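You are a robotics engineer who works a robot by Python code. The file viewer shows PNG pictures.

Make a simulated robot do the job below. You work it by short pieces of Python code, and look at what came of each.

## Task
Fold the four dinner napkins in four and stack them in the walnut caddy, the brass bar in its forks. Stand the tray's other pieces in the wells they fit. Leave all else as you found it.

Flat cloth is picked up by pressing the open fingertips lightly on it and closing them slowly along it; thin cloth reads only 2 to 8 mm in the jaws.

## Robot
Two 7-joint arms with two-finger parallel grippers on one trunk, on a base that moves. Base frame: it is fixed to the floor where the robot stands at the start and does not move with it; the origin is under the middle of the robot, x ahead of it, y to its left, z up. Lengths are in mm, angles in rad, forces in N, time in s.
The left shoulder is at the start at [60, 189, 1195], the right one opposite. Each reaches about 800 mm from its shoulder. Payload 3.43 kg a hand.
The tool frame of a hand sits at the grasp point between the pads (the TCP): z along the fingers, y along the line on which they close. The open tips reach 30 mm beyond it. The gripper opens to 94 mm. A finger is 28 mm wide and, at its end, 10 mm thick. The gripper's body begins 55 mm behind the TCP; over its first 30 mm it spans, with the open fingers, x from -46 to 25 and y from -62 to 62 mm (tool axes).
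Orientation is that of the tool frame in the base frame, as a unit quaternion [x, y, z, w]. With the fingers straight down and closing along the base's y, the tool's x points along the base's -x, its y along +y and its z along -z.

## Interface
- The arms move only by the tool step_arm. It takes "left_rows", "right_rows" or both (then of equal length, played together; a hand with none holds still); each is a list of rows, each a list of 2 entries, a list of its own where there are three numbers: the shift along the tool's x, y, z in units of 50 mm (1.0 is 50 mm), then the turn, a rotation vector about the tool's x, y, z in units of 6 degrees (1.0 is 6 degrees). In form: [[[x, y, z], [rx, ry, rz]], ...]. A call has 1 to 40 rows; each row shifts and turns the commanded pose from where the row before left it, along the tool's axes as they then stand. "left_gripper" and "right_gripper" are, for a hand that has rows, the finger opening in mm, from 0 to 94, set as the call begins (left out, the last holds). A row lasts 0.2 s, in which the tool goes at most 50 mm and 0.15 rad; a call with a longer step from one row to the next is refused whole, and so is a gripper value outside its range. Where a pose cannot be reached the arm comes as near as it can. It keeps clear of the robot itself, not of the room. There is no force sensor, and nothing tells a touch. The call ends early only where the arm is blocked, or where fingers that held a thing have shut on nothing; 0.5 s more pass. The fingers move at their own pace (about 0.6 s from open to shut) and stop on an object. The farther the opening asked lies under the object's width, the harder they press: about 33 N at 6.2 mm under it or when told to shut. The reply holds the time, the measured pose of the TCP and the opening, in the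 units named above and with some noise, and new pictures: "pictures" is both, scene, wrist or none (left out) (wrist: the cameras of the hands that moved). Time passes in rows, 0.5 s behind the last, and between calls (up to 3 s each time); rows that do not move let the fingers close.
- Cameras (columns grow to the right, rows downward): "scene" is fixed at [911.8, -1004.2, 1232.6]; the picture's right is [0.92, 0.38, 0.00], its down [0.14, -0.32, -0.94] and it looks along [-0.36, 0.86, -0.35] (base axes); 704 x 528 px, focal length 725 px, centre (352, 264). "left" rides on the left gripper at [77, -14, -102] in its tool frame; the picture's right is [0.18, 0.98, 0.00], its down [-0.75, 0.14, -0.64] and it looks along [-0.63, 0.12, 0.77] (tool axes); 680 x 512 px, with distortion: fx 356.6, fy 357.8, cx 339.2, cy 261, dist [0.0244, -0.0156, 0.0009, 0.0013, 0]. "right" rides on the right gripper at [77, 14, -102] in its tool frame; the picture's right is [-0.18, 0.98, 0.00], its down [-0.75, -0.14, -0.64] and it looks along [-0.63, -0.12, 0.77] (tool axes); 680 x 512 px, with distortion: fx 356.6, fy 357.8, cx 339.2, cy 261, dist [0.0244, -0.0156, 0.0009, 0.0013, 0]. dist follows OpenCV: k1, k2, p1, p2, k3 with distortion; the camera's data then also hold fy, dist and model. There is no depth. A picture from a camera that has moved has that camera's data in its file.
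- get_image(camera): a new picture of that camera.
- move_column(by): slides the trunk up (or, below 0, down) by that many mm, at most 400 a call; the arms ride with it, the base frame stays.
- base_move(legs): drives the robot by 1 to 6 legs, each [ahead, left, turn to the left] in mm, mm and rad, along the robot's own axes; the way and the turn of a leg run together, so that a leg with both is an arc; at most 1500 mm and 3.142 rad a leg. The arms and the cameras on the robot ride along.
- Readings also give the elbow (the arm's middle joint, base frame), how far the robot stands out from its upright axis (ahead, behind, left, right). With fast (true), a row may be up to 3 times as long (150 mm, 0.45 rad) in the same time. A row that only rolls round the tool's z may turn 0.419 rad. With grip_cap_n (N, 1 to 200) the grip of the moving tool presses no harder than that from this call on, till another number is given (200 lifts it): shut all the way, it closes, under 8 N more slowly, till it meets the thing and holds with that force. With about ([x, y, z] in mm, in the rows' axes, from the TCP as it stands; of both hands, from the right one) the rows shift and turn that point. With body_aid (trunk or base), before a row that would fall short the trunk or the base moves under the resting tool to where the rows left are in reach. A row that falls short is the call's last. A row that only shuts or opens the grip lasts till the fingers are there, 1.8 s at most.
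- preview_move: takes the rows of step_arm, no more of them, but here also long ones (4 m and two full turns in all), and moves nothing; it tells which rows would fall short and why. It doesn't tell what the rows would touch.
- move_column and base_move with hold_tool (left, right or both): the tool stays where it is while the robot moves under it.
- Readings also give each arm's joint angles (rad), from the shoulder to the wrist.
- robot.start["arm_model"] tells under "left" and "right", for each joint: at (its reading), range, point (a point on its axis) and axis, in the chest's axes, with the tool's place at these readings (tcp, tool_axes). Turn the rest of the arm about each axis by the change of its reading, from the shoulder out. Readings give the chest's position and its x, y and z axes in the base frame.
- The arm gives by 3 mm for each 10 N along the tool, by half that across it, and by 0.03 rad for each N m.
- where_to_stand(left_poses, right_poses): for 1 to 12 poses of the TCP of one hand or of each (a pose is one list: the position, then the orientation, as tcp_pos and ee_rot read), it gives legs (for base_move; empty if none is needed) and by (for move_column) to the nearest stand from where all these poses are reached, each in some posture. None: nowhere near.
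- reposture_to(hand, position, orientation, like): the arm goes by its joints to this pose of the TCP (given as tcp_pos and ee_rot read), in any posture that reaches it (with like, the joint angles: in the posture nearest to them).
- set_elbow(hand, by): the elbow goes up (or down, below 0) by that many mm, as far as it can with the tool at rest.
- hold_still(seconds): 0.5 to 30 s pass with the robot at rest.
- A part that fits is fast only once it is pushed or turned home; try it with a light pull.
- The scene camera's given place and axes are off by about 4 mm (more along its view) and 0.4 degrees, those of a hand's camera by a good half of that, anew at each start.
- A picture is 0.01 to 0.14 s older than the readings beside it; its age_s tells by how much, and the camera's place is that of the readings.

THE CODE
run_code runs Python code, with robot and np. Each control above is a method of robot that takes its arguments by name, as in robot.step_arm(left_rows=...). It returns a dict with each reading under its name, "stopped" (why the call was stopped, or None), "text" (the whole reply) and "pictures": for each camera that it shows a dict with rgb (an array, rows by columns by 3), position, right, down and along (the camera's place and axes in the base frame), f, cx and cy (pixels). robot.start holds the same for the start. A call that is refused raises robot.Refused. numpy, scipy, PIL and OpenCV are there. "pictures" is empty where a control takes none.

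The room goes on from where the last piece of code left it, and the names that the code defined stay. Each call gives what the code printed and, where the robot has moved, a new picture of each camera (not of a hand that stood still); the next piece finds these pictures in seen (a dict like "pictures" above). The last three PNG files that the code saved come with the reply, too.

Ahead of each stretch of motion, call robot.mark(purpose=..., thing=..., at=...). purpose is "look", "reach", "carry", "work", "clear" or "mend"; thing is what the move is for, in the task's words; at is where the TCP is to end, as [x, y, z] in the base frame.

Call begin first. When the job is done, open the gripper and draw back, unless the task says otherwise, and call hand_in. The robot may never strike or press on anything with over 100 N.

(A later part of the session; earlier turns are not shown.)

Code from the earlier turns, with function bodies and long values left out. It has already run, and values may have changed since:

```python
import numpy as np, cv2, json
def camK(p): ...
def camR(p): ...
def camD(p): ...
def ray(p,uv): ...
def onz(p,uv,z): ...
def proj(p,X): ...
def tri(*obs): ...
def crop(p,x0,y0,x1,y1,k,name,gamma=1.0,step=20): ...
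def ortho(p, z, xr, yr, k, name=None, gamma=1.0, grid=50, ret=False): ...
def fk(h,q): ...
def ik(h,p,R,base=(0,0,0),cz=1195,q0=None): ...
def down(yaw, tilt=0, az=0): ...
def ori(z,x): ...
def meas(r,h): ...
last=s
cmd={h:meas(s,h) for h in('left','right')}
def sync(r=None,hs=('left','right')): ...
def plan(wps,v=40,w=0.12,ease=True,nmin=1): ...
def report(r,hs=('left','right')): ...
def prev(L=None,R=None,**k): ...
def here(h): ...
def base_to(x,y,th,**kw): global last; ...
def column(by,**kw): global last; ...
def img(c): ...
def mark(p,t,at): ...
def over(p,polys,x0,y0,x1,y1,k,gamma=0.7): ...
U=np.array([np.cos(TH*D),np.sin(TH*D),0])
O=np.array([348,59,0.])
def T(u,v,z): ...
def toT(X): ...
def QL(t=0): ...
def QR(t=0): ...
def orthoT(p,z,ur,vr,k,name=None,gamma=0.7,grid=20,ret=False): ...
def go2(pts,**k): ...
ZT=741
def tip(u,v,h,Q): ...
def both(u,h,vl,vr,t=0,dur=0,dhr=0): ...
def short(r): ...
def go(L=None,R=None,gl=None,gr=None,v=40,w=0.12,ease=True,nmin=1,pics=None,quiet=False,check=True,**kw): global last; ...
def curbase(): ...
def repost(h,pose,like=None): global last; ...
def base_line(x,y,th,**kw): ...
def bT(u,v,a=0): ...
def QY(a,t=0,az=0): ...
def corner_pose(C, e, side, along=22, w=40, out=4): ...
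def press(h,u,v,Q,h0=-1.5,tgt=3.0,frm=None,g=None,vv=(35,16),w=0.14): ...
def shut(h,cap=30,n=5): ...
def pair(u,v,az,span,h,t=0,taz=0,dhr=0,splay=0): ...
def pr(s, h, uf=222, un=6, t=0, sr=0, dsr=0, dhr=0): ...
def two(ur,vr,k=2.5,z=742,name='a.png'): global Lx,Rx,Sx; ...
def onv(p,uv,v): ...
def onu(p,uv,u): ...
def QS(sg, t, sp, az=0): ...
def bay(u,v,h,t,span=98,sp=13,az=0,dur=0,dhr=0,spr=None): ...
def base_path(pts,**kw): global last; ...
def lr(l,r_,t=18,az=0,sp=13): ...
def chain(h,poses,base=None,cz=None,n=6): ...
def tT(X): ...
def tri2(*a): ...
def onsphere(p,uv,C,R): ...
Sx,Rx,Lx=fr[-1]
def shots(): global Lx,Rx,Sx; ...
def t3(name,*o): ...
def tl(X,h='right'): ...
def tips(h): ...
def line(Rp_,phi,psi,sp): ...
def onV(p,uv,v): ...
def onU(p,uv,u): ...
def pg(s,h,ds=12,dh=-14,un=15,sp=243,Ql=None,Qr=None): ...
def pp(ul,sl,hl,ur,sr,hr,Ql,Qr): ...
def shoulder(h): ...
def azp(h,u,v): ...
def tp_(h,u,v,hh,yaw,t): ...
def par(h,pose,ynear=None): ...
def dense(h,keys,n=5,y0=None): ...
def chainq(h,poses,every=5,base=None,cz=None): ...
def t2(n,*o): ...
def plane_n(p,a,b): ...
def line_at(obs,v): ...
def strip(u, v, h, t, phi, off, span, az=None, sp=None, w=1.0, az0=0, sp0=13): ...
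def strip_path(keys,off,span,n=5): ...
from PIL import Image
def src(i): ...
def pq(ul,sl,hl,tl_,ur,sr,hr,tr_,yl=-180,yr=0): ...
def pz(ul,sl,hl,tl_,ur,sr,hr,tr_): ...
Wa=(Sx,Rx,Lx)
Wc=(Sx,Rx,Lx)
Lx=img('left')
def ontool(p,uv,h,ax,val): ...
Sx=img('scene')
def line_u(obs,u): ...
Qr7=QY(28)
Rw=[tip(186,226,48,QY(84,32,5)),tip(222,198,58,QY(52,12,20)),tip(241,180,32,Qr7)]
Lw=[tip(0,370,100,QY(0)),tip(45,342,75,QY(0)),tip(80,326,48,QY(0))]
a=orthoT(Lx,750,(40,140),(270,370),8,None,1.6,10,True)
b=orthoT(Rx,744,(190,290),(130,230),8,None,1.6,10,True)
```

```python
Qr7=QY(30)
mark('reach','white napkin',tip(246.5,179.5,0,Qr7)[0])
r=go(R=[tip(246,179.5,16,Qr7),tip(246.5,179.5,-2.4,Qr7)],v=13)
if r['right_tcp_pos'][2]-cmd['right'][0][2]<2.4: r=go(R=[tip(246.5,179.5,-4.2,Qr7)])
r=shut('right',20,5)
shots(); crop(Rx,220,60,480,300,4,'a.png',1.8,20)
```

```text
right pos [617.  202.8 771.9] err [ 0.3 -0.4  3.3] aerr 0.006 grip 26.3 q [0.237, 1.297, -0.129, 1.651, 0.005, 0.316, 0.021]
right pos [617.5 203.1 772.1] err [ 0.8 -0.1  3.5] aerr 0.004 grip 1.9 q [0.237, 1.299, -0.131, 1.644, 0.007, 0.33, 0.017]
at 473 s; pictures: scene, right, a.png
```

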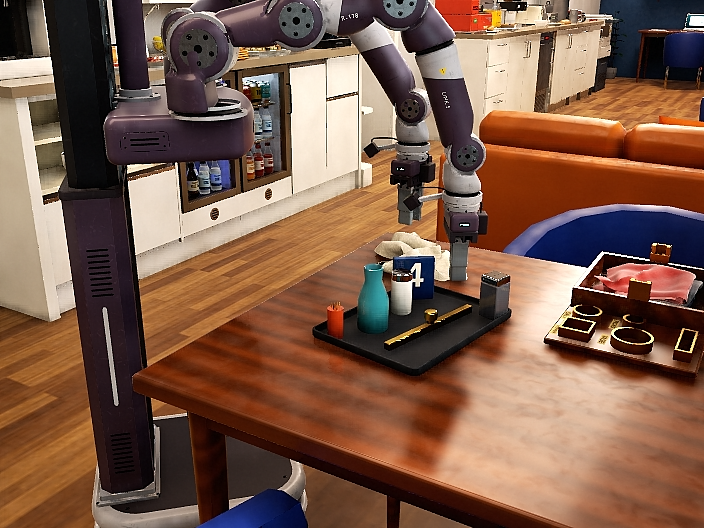

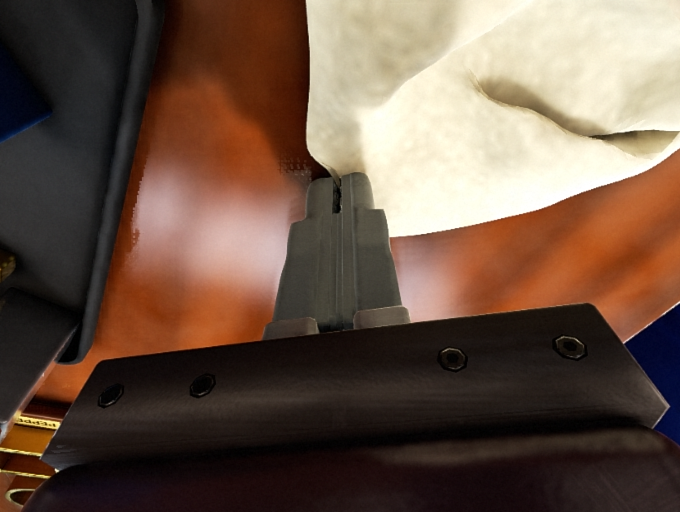

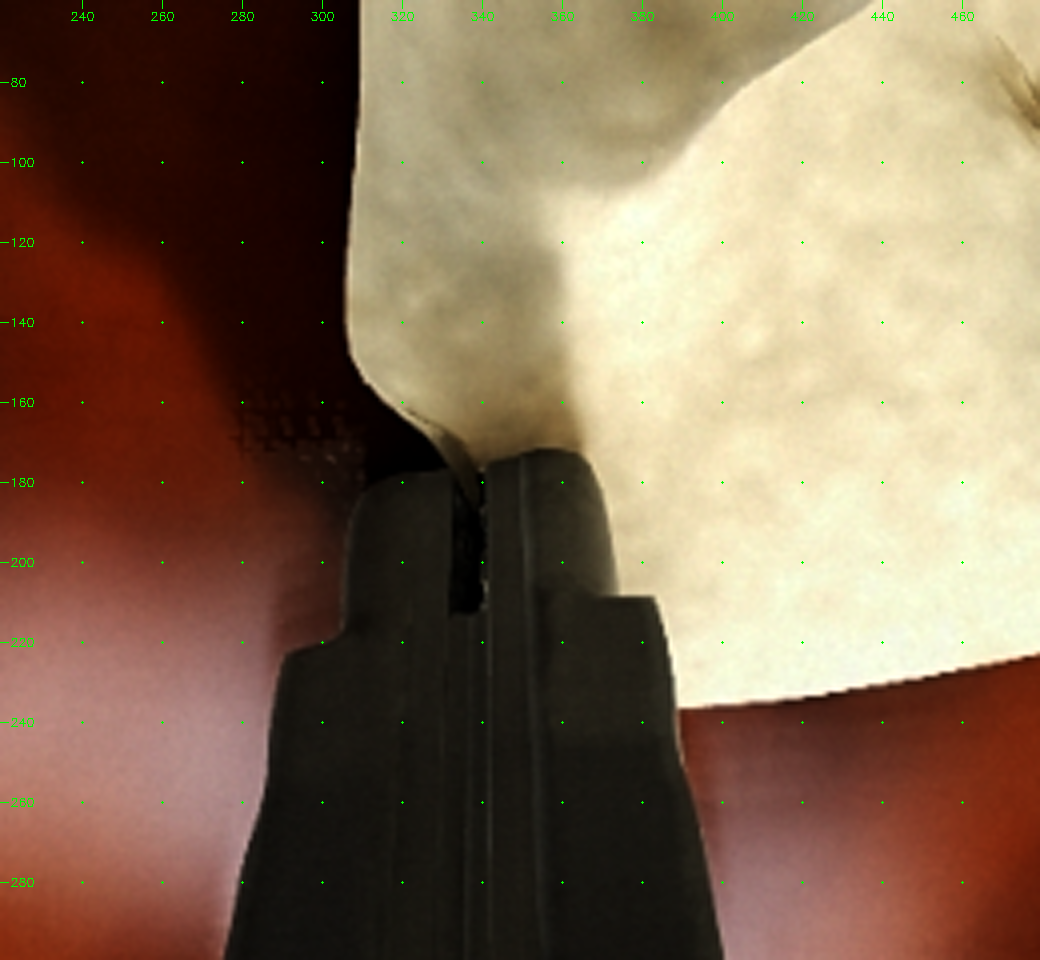

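```python
Rw=[tip(258,190,18,QY(38)),tp_('right',295,230,32,60,4),tp_('right',322,258,34,74,8)]
mark('work','white napkin',Rw[-1][0])
r=go(R=Rw,v=20,w=0.12)
Lprev=Lx; shots()
a=orthoT(Lx,750,(40,180),(250,370),6,None,1.6,10,True);b=orthoT(Rx,750,(40,340),(110,370),2.8,None,1.6,20,True)
Image.fromarray(np.hstack([a,b[:a.shape[0]]])).save('a.png'); crop(Lx,100,40,400,330,4,'b.png',1.6,20)
```

```text
right pos [698.9 268.8 805.7] err [0.4 0.  1. ] aerr 0.004 grip 1.5 q [0.185, 1.382, -0.208, 1.335, 0.003, 0.485, -0.696]
at 476 s; pictures: scene, right, a.png, b.png
```

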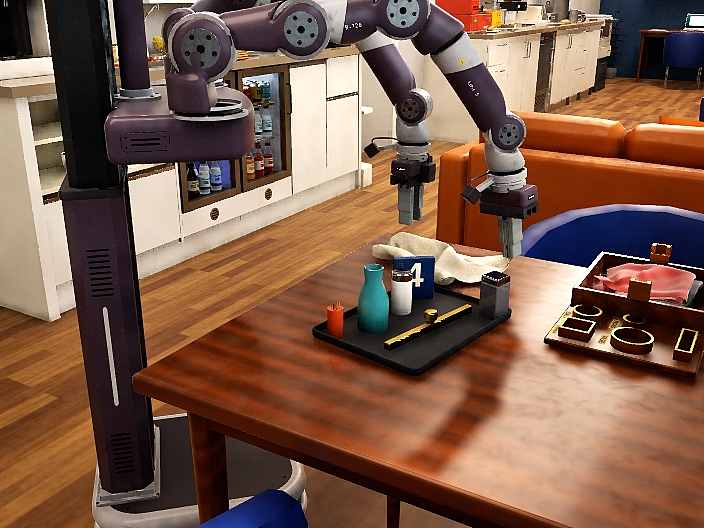

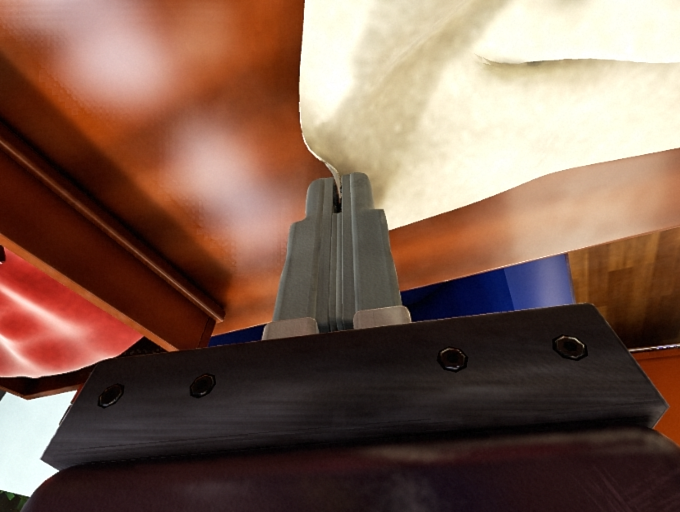

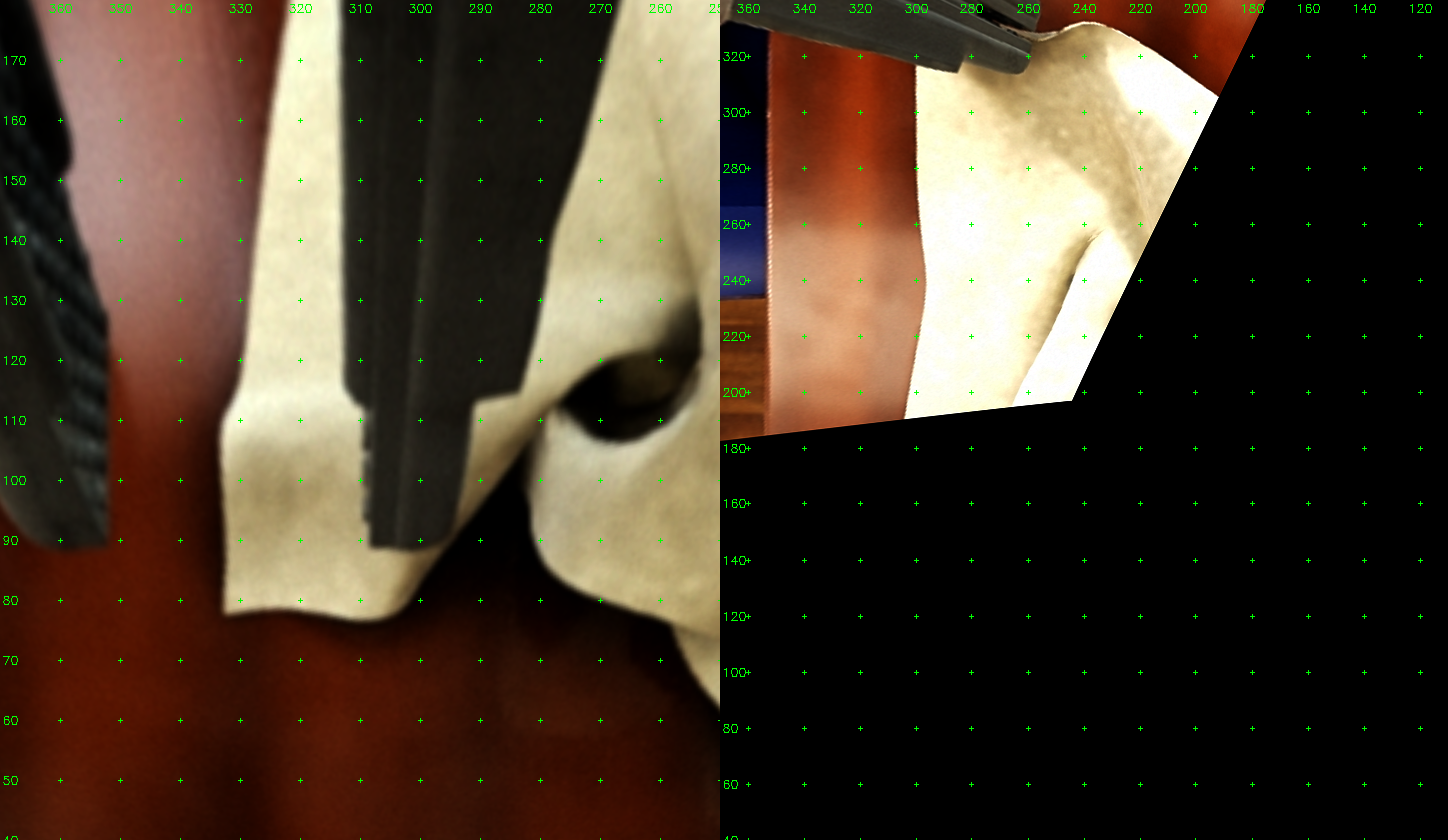

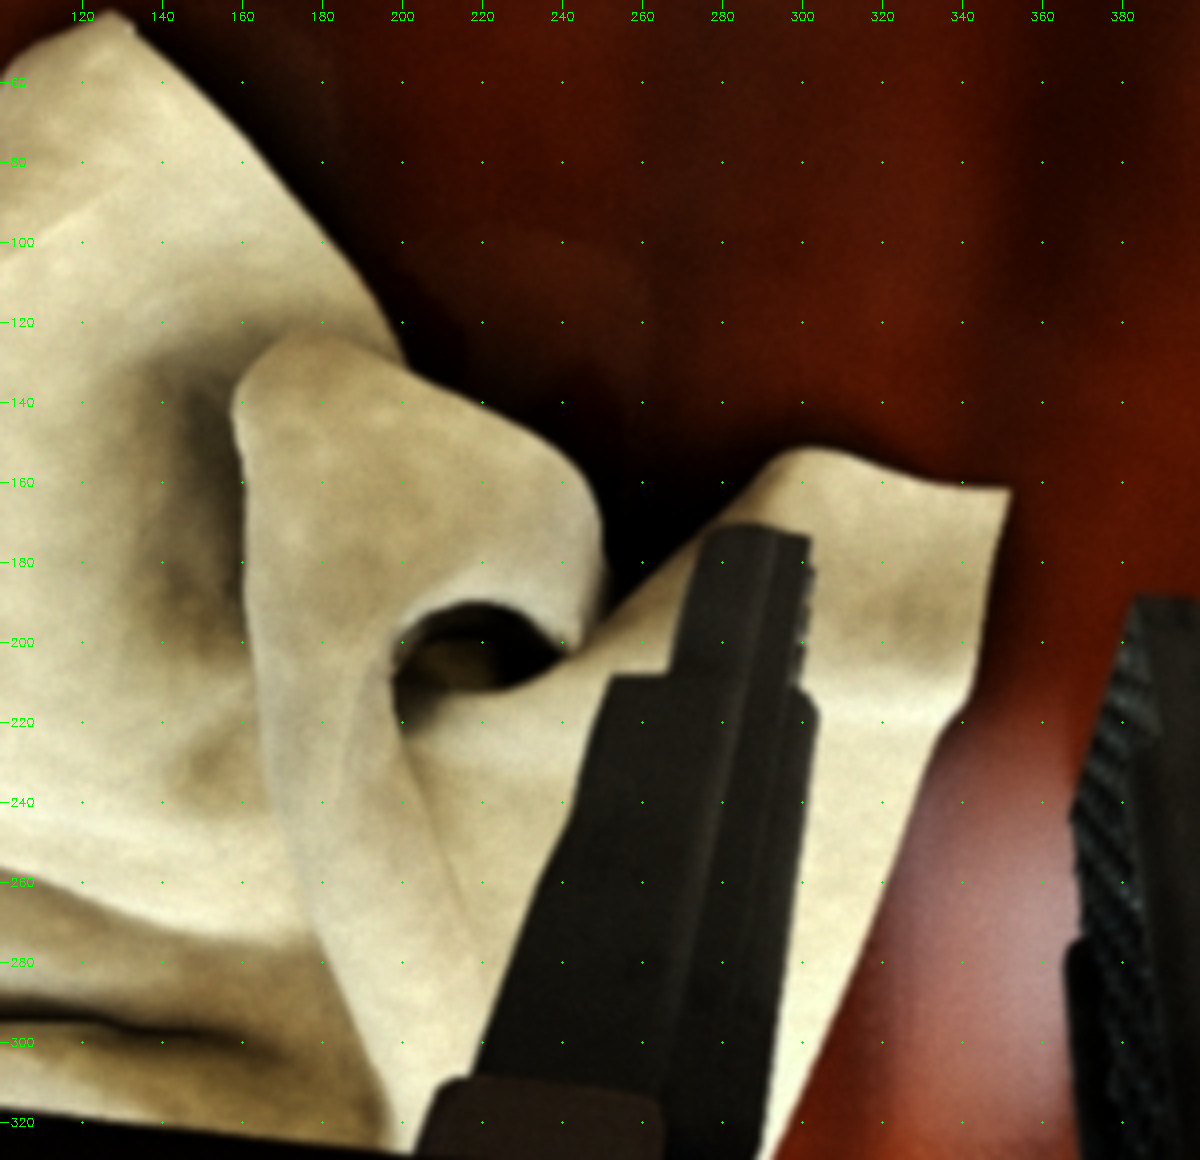

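```python
Ql7=QY(-90)
mark('reach','white napkin',tip(87,322,0,Ql7)[0])
Lprev=Lx
r=go(L=[tip(84,324,42,QY(-45)),tip(87,322,30,Ql7)],R=[tp_('right',316,260,32,75,8),tp_('right',308,262,30,76,7)],gl=26,v=20,w=0.14)
shots()
a=orthoT(Lx,748,(50,130),(280,360),9,None,1.6,10,True); Image.fromarray(a).save('a.png'); crop(Lx,200,60,460,280,4,'b.png',1.6,20)
```

```text
left pos [478.  365.3 801. ] err [-0.2 -0.8  0. ] aerr 0.008 grip 26.3 q [-0.579, 1.052, 0.436, 1.03, -0.005, 0.625, -1.773]
right pos [685.7 274.7 801.6] err [ 0.  -0.1  0.8] aerr 0.005 grip 1.5 q [0.161, 1.372, -0.194, 1.36, -0.005, 0.473, -0.7]
at 479 s; pictures: scene, right, left, a.png, b.png
```

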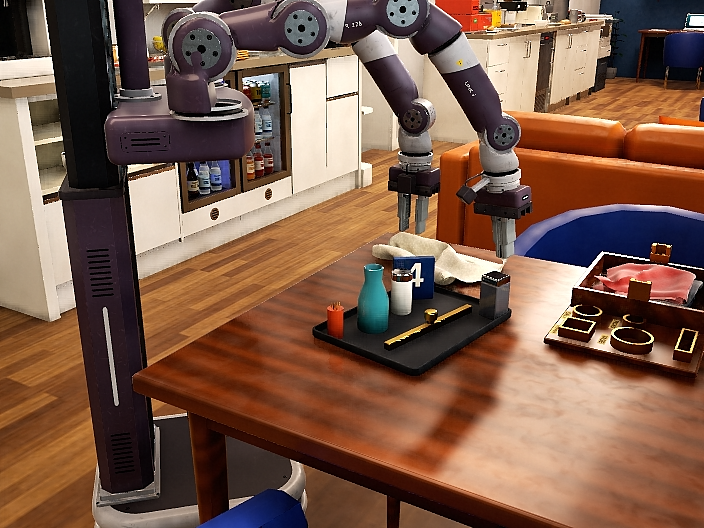

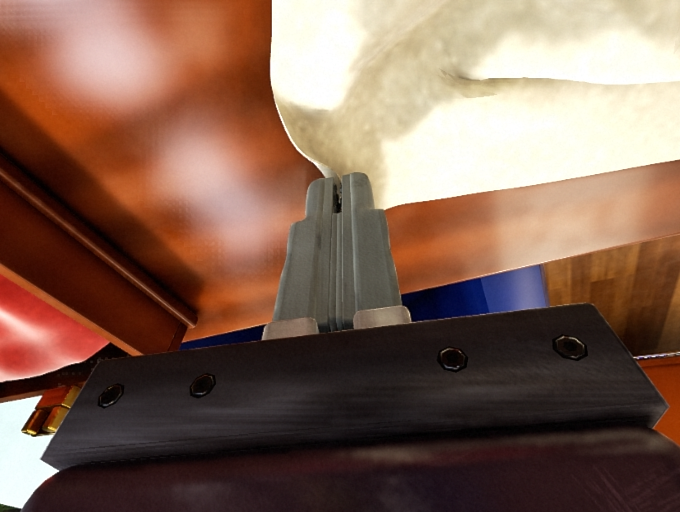

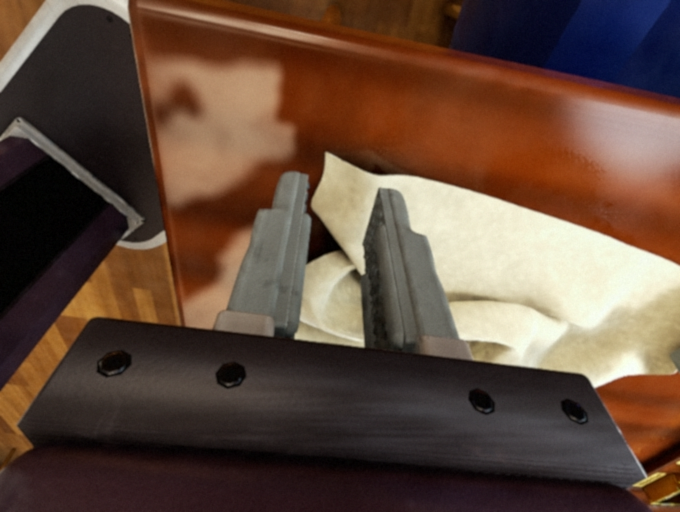

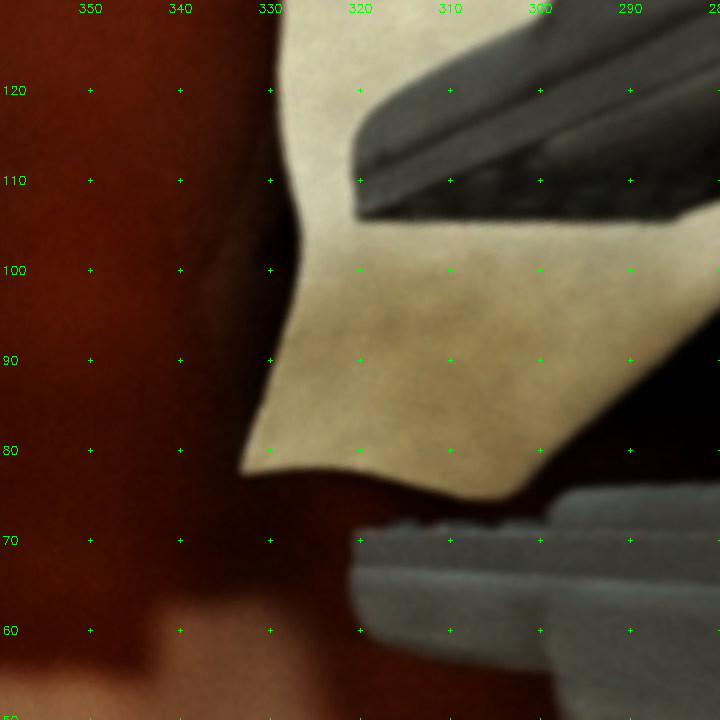

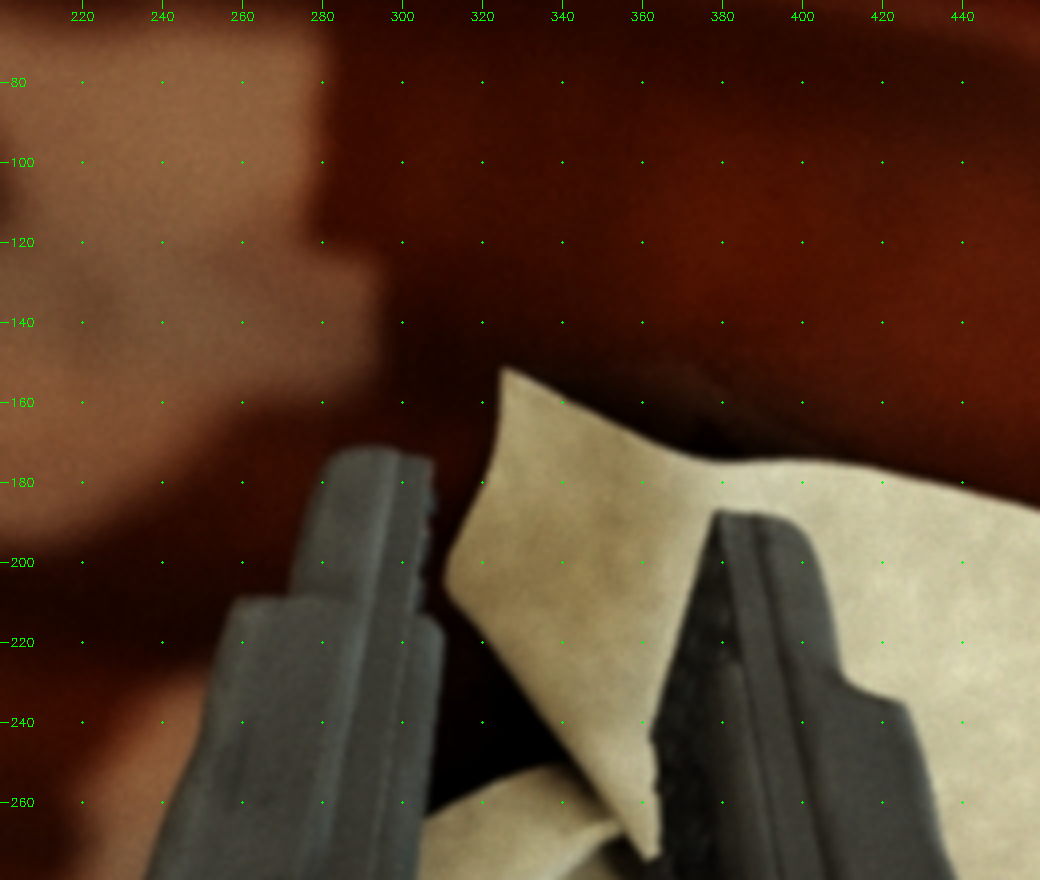

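```python
r=go(L=[tip(83,324,17,Ql7),tip(82.5,324,-1.6,Ql7)],v=12)
if r['left_tcp_pos'][2]-cmd['left'][0][2]<2.4: r=go(L=[tip(82.5,324,-3.4,Ql7)])
r=shut('left',20,5)
shots(); crop(Lx,220,80,480,320,4,'a.png',1.4,20)
```

```text
left pos [474.4 368.7 772.5] err [0.4 0.  3.1] aerr 0.005 grip 26.3 q [-0.572, 1.126, 0.438, 0.988, -0.003, 0.586, -1.782]
left pos [474.7 368.3 772.7] err [ 0.7 -0.4  3.3] aerr 0.007 grip 1.9 q [-0.572, 1.127, 0.438, 0.986, -0.005, 0.588, -1.782]
at 482 s; pictures: scene, left, a.png
```

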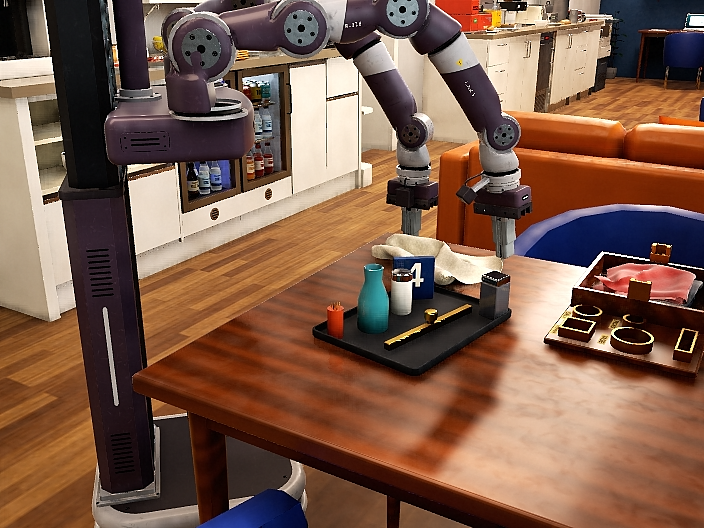

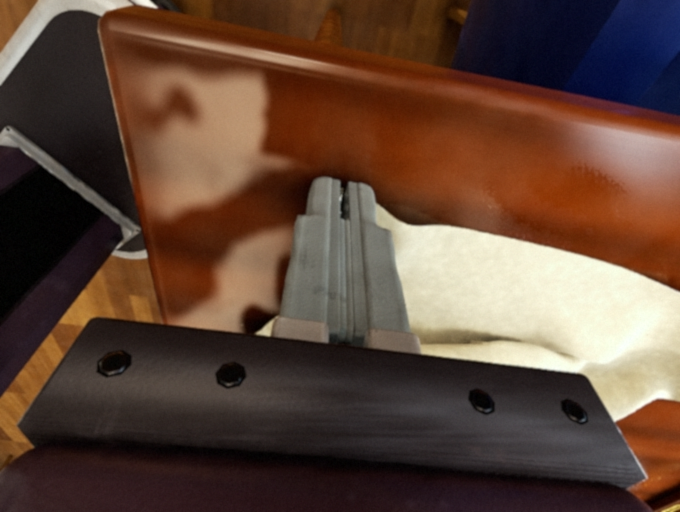

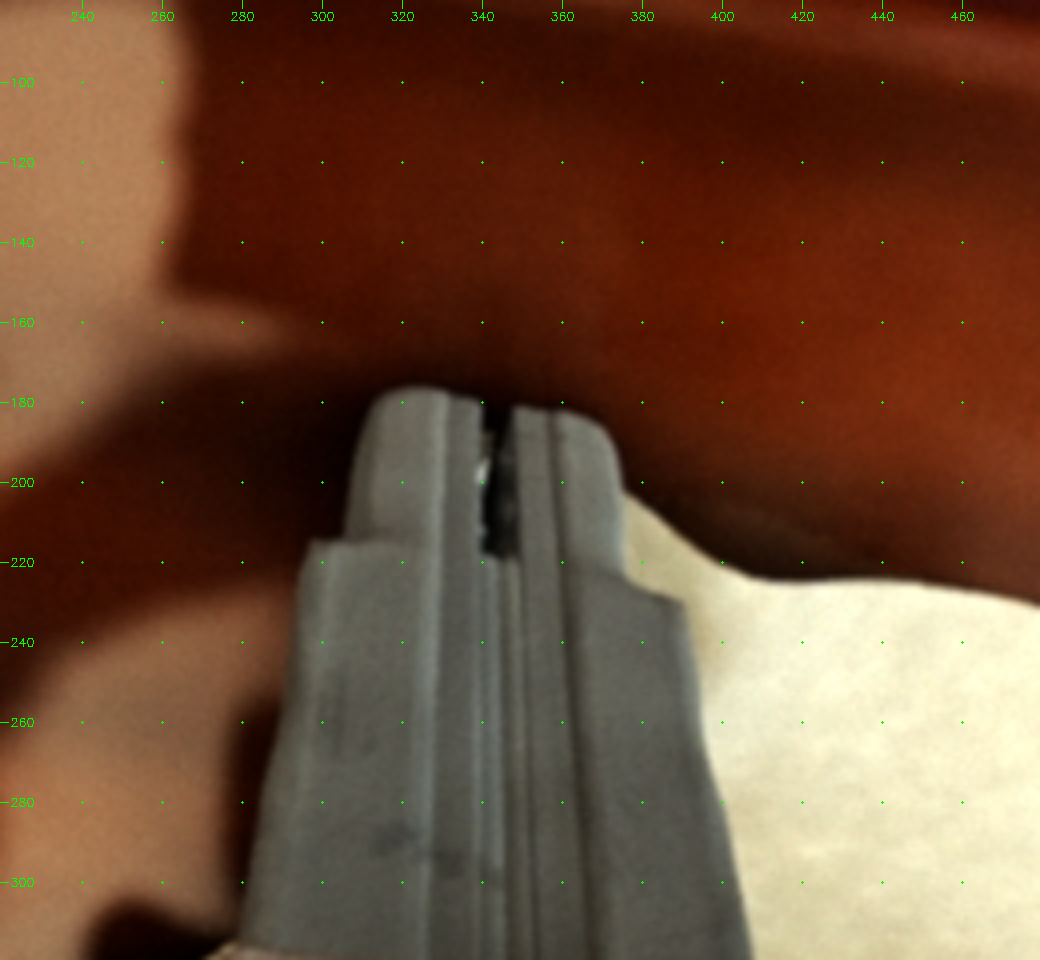

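```python
def pw(ul,vl,hl,tl_,ur,vr,hr,tr_,yl=-90,yr=90): return tp_('left',ul,vl,hl,yl,tl_),tp_('right',ur,vr,hr,yr,tr_)
pts=[pw(80,325,40,0,304,276,58,8,-92,80),pw(58,336,170,4,286,315,175,16,-91,87),pw(32,346,325,19,261,338,325,32)]
chainq('left',[a for a,b in pts],1);chainq('right',[b for a,b in pts],1)
mark('work','white napkin',pts[-1][1][0])
r=go2(pts,v=[22,32,32],w=0.12)
shots(); crop(Sx,340,40,560,300,4.5,'a.png',1.3,20)
```

```text
left 0 0.0 [-0.57, 1.03, 0.43, 1.04, 0.0, 0.63, -1.82]
left 1 0.0 [-0.54, 0.61, 0.46, 1.35, 0.0, 0.65, -1.84]
left 2 0.0 [-0.5, 0.12, 0.43, 1.67, 0.0, 0.59, -1.86]
right 0 0.0 [0.14, 1.34, -0.21, 1.36, 0.0, 0.52, -0.76]
right 1 0.0 [0.07, 1.04, -0.25, 1.6, 0.0, 0.47, -0.8]
right 2 0.0 [0.01, 0.68, -0.31, 1.88, 0.0, 0.33, -0.79]
left pos [ 415.9  396.4 1094.8] err [-1.4  0.4  0.4] aerr 0.003 grip 1.9 q [-0.497, 0.073, 0.473, 1.674, -0.003, 0.59, -1.848]
right pos [ 639.8  348.7 1092.7] err [-0.2  0.   1.3] aerr 0.006 grip 1.5 q [-0.003, 0.621, -0.227, 1.859, -0.002, 0.332, -0.785]
at 485 s; pictures: scene, right, left, a.png
```

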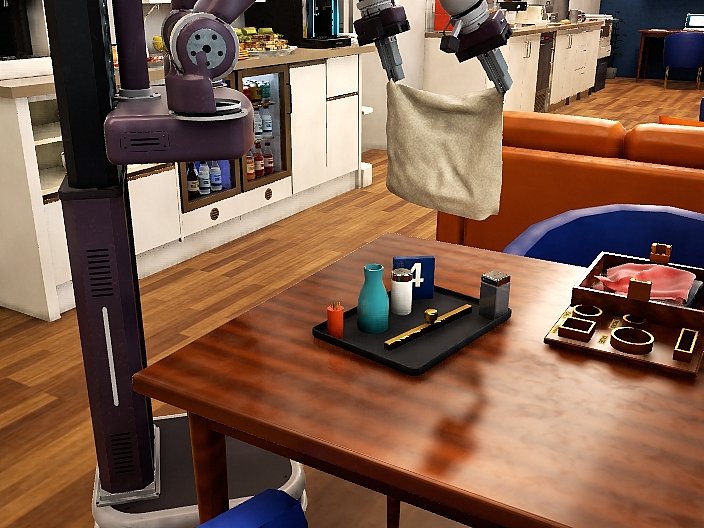

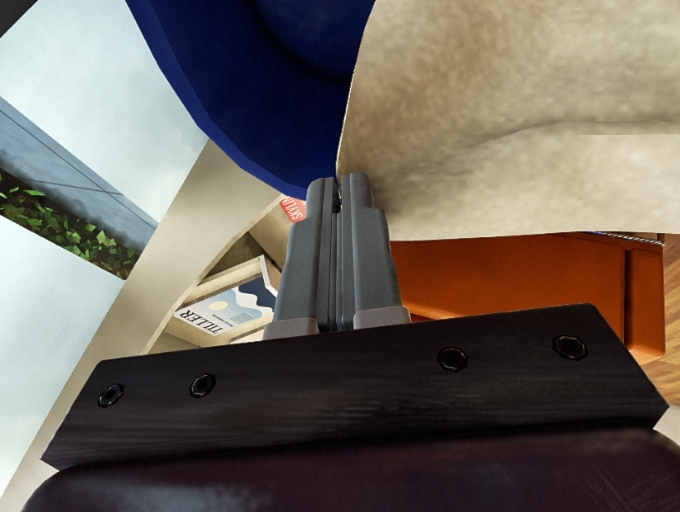

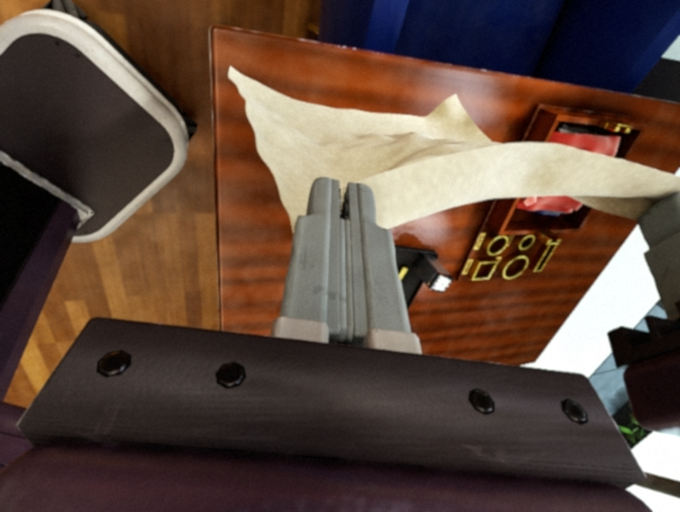

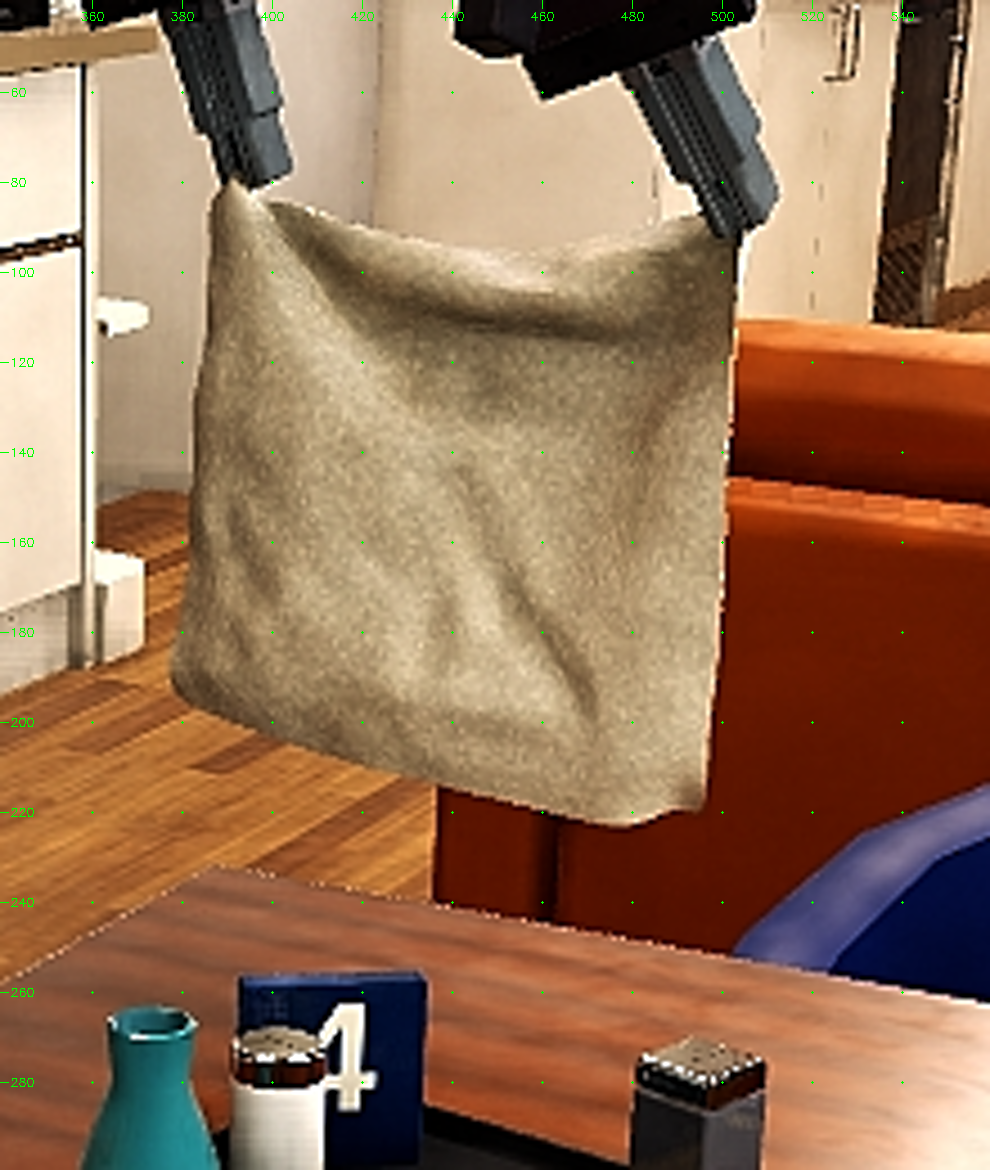

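```python
t2('near',(Lx,(230,66)),(Sx,(380,188)))
t2('far',(Lx,(456,93)),(Sx,(496,218)))
for uv in[(380,193),(430,211),(475,222),(496,218),(455,96),(391,79),(503,90)]: print(uv,[tT(onV(Sx,uv,v)) for v in(300,325,350)])
print(tips('left'),tips('right'))
```

```text
near [ -1.1 355.5  98.8] [8.1, 8.1]
far [254.8 358.6  73.4] [5.1, 5.1]
(380, 193) [array([ 19.7, 300. , 103.4]), array([  6.3, 325. ,  95.8]), array([ -7.1, 350. ,  88.2])]
(430, 211) [array([133.1, 300. ,  81.9]), array([122. , 325. ,  73.9]), array([110.8, 350. ,  65.9])]
(475, 222) [array([228.7, 300. ,  74.1]), array([219.4, 325. ,  65.9]), array([210.1, 350. ,  57.7])]
(496, 218) [array([270.1, 300. ,  88.6]), array([261.6, 325. ,  80.7]), array([253.2, 350. ,  72.8])]
(455, 96) [array([174.5, 300. , 309.8]), array([164.1, 325. , 306.2]), array([153.7, 350. , 302.7])]
(391, 79) [array([ 40.2, 300. , 333. ]), array([ 27.3, 325. , 329.9]), array([ 14.3, 350. , 326.8])]
(503, 90) [array([265.8, 300. , 326.5]), array([257.2, 325. , 323.3]), array([248.7, 350. , 320. ])]
[ 32. 346. 325.] [261. 338. 325.]
at 485 s; pictures: none, as the robot has not moved
```

```python
pts=[pw(40,398,290,18,272,391,290,32),pw(42,398,180,9,275,391,180,24),pw(42,326,142,4,275,318,142,13),pw(42,186,135,0,275,177,135,4),pw(42,196,112,0,275,187,112,4),pw(42,208,98,0,275,199,98,4)]
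chainq('left',[a for a,b in pts],1);chainq('right',[b for a,b in pts],1)
mark('work','white napkin',pts[-1][1][0])
r=go2(pts,v=[28,30,28,22,16,16],w=0.12)
shots(); crop(Sx,330,150,560,310,5,'a.png',1.3,20)
a=orthoT(Lx,743,(-20,310),(160,390),3,None,1.3,20,True);b=orthoT(Rx,743,(-20,310),(160,390),3,None,1.3,20,True)
Image.fromarray(np.hstack([a,b])).save('b.png')
```

```text
left 0 0.0 [-0.4, 0.24, 0.48, 1.55, 0.0, 0.56, -1.96]
left 1 0.0 [-0.4, 0.53, 0.51, 1.4, 0.0, 0.54, -1.96]
left 2 0.0 [-0.55, 0.6, 0.53, 1.39, 0.0, 0.55, -1.81]
left 3 0.0 [-0.87, 0.63, 0.52, 1.37, 0.0, 0.62, -1.49]
left 4 0.0 [-0.84, 0.68, 0.54, 1.35, 0.0, 0.58, -1.51]
left 5 0.0 [-0.82, 0.71, 0.55, 1.33, 0.0, 0.55, -1.54]
right 0 0.0 [-0.04, 0.82, -0.23, 1.65, 0.0, 0.34, -0.74]
right 1 0.0 [-0.04, 1.07, -0.19, 1.48, 0.0, 0.37, -0.75]
right 2 0.0 [0.05, 1.08, -0.17, 1.52, 0.0, 0.48, -0.84]
right 3 0.0 [0.28, 0.96, -0.11, 1.74, -0.0, 0.49, -1.07]
right 4 0.0 [0.26, 1.02, -0.1, 1.7, -0.0, 0.46, -1.05]
right 5 0.0 [0.24, 1.06, -0.1, 1.65, -0.0, 0.46, -1.02]
left pos [417.  258.9 869.9] err [-1.  -0.4  0.9] aerr 0.002 grip 1.9 q [-0.819, 0.679, 0.565, 1.365, -0.005, 0.529, -1.529]
right pos [645.5 217.2 870. ] err [-0.2 -0.5  1.1] aerr 0.006 grip 1.5 q [0.232, 1.004, -0.026, 1.653, 0.0, 0.435, -1.021]
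at 490 s; pictures: scene, right, left, a.png, b.png
```

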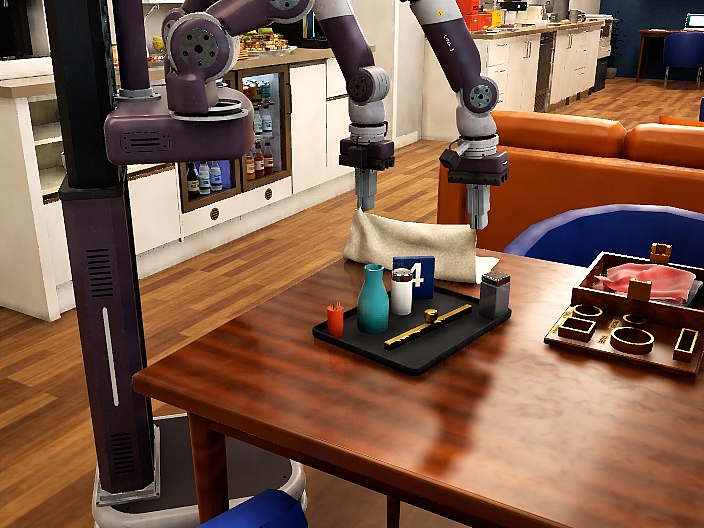

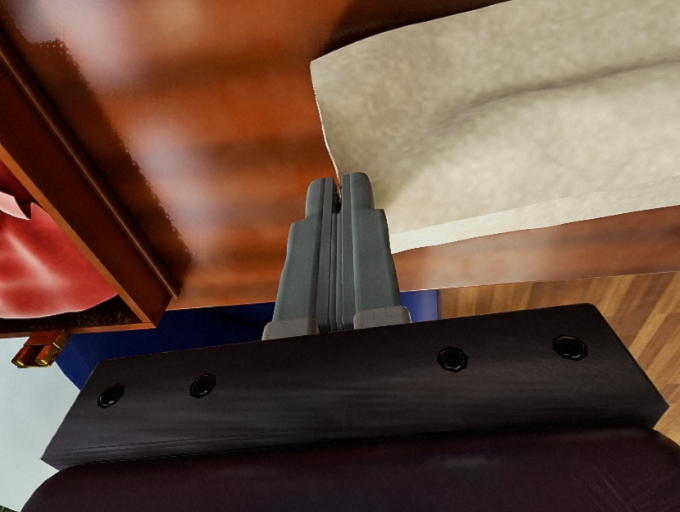

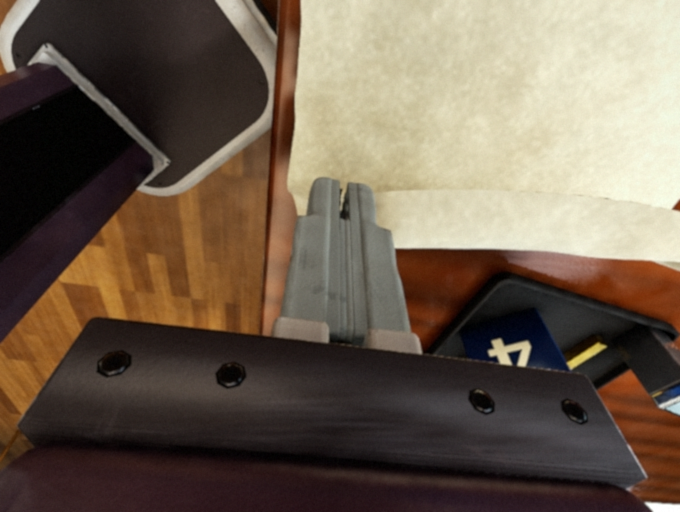

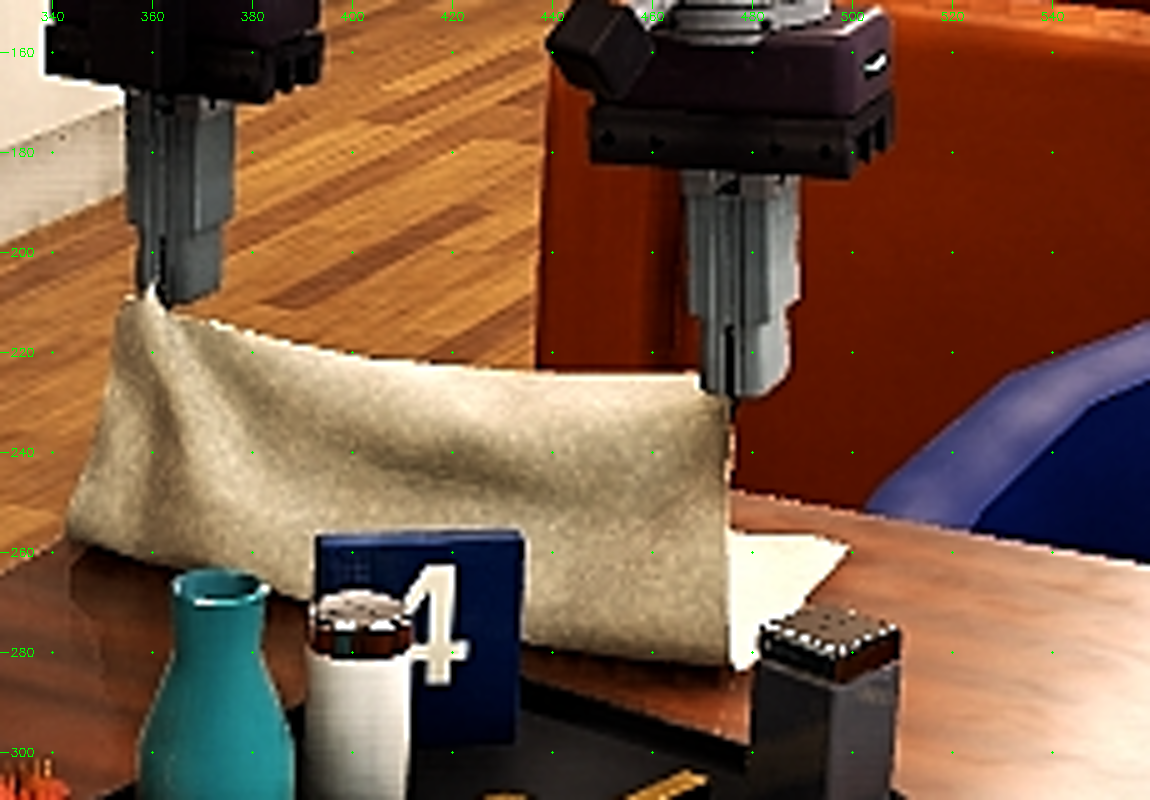

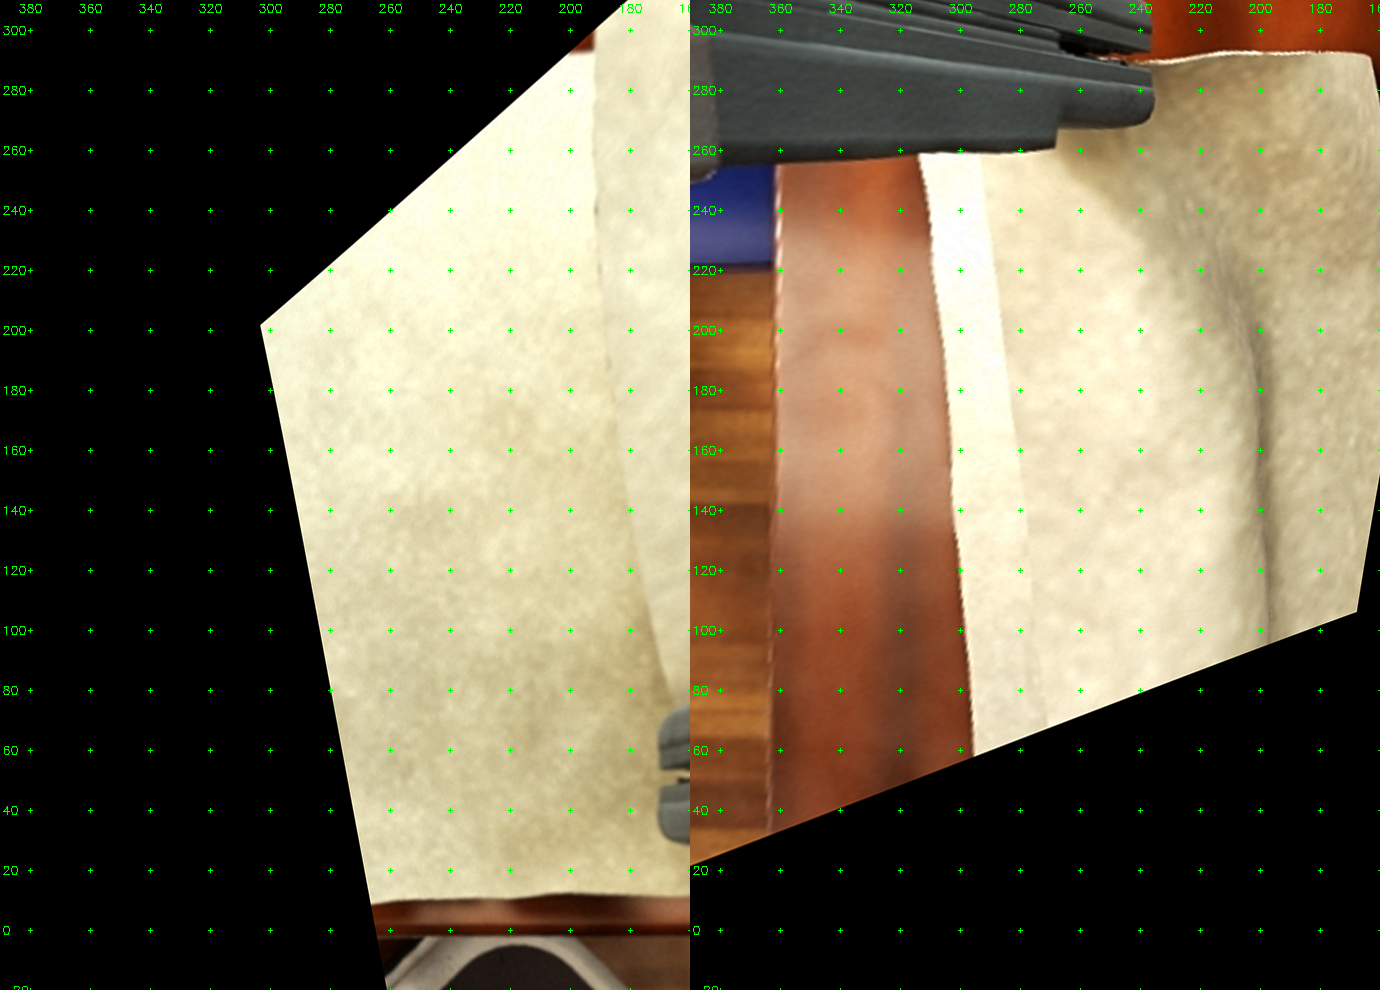

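```python
pts=[pw(36,228,88,0,271,232,88,5,-88,92),pw(31,256,62,0,267,266,62,6,-87,93),pw(29,268,42,0,265,281,42,6,-86,94)]
mark('work','white napkin',pts[-1][1][0])
r=go2(pts,v=[20,20,16],w=0.12)
shots(); crop(Sx,330,190,540,310,5.5,'a.png',1.3,20)
a=orthoT(Lx,744,(-20,310),(140,350),3,None,1.8,20,True);b=orthoT(Rx,744,(-20,310),(140,350),3,None,1.8,20,True)
Image.fromarray(np.hstack([a,b])).save('b.png')
```

```text
left pos [411.8 320.7 813.6] err [-1.5  0.2  0.6] aerr 0.005 grip 1.9 q [-0.675, 0.792, 0.613, 1.319, -0.003, 0.41, -1.606]
right pos [646.2 299.3 813.9] err [-0.  -0.2  1.1] aerr 0.003 grip 1.5 q [0.082, 1.223, -0.038, 1.405, -0.003, 0.447, -0.939]
at 492 s; pictures: scene, right, left, a.png, b.png
```

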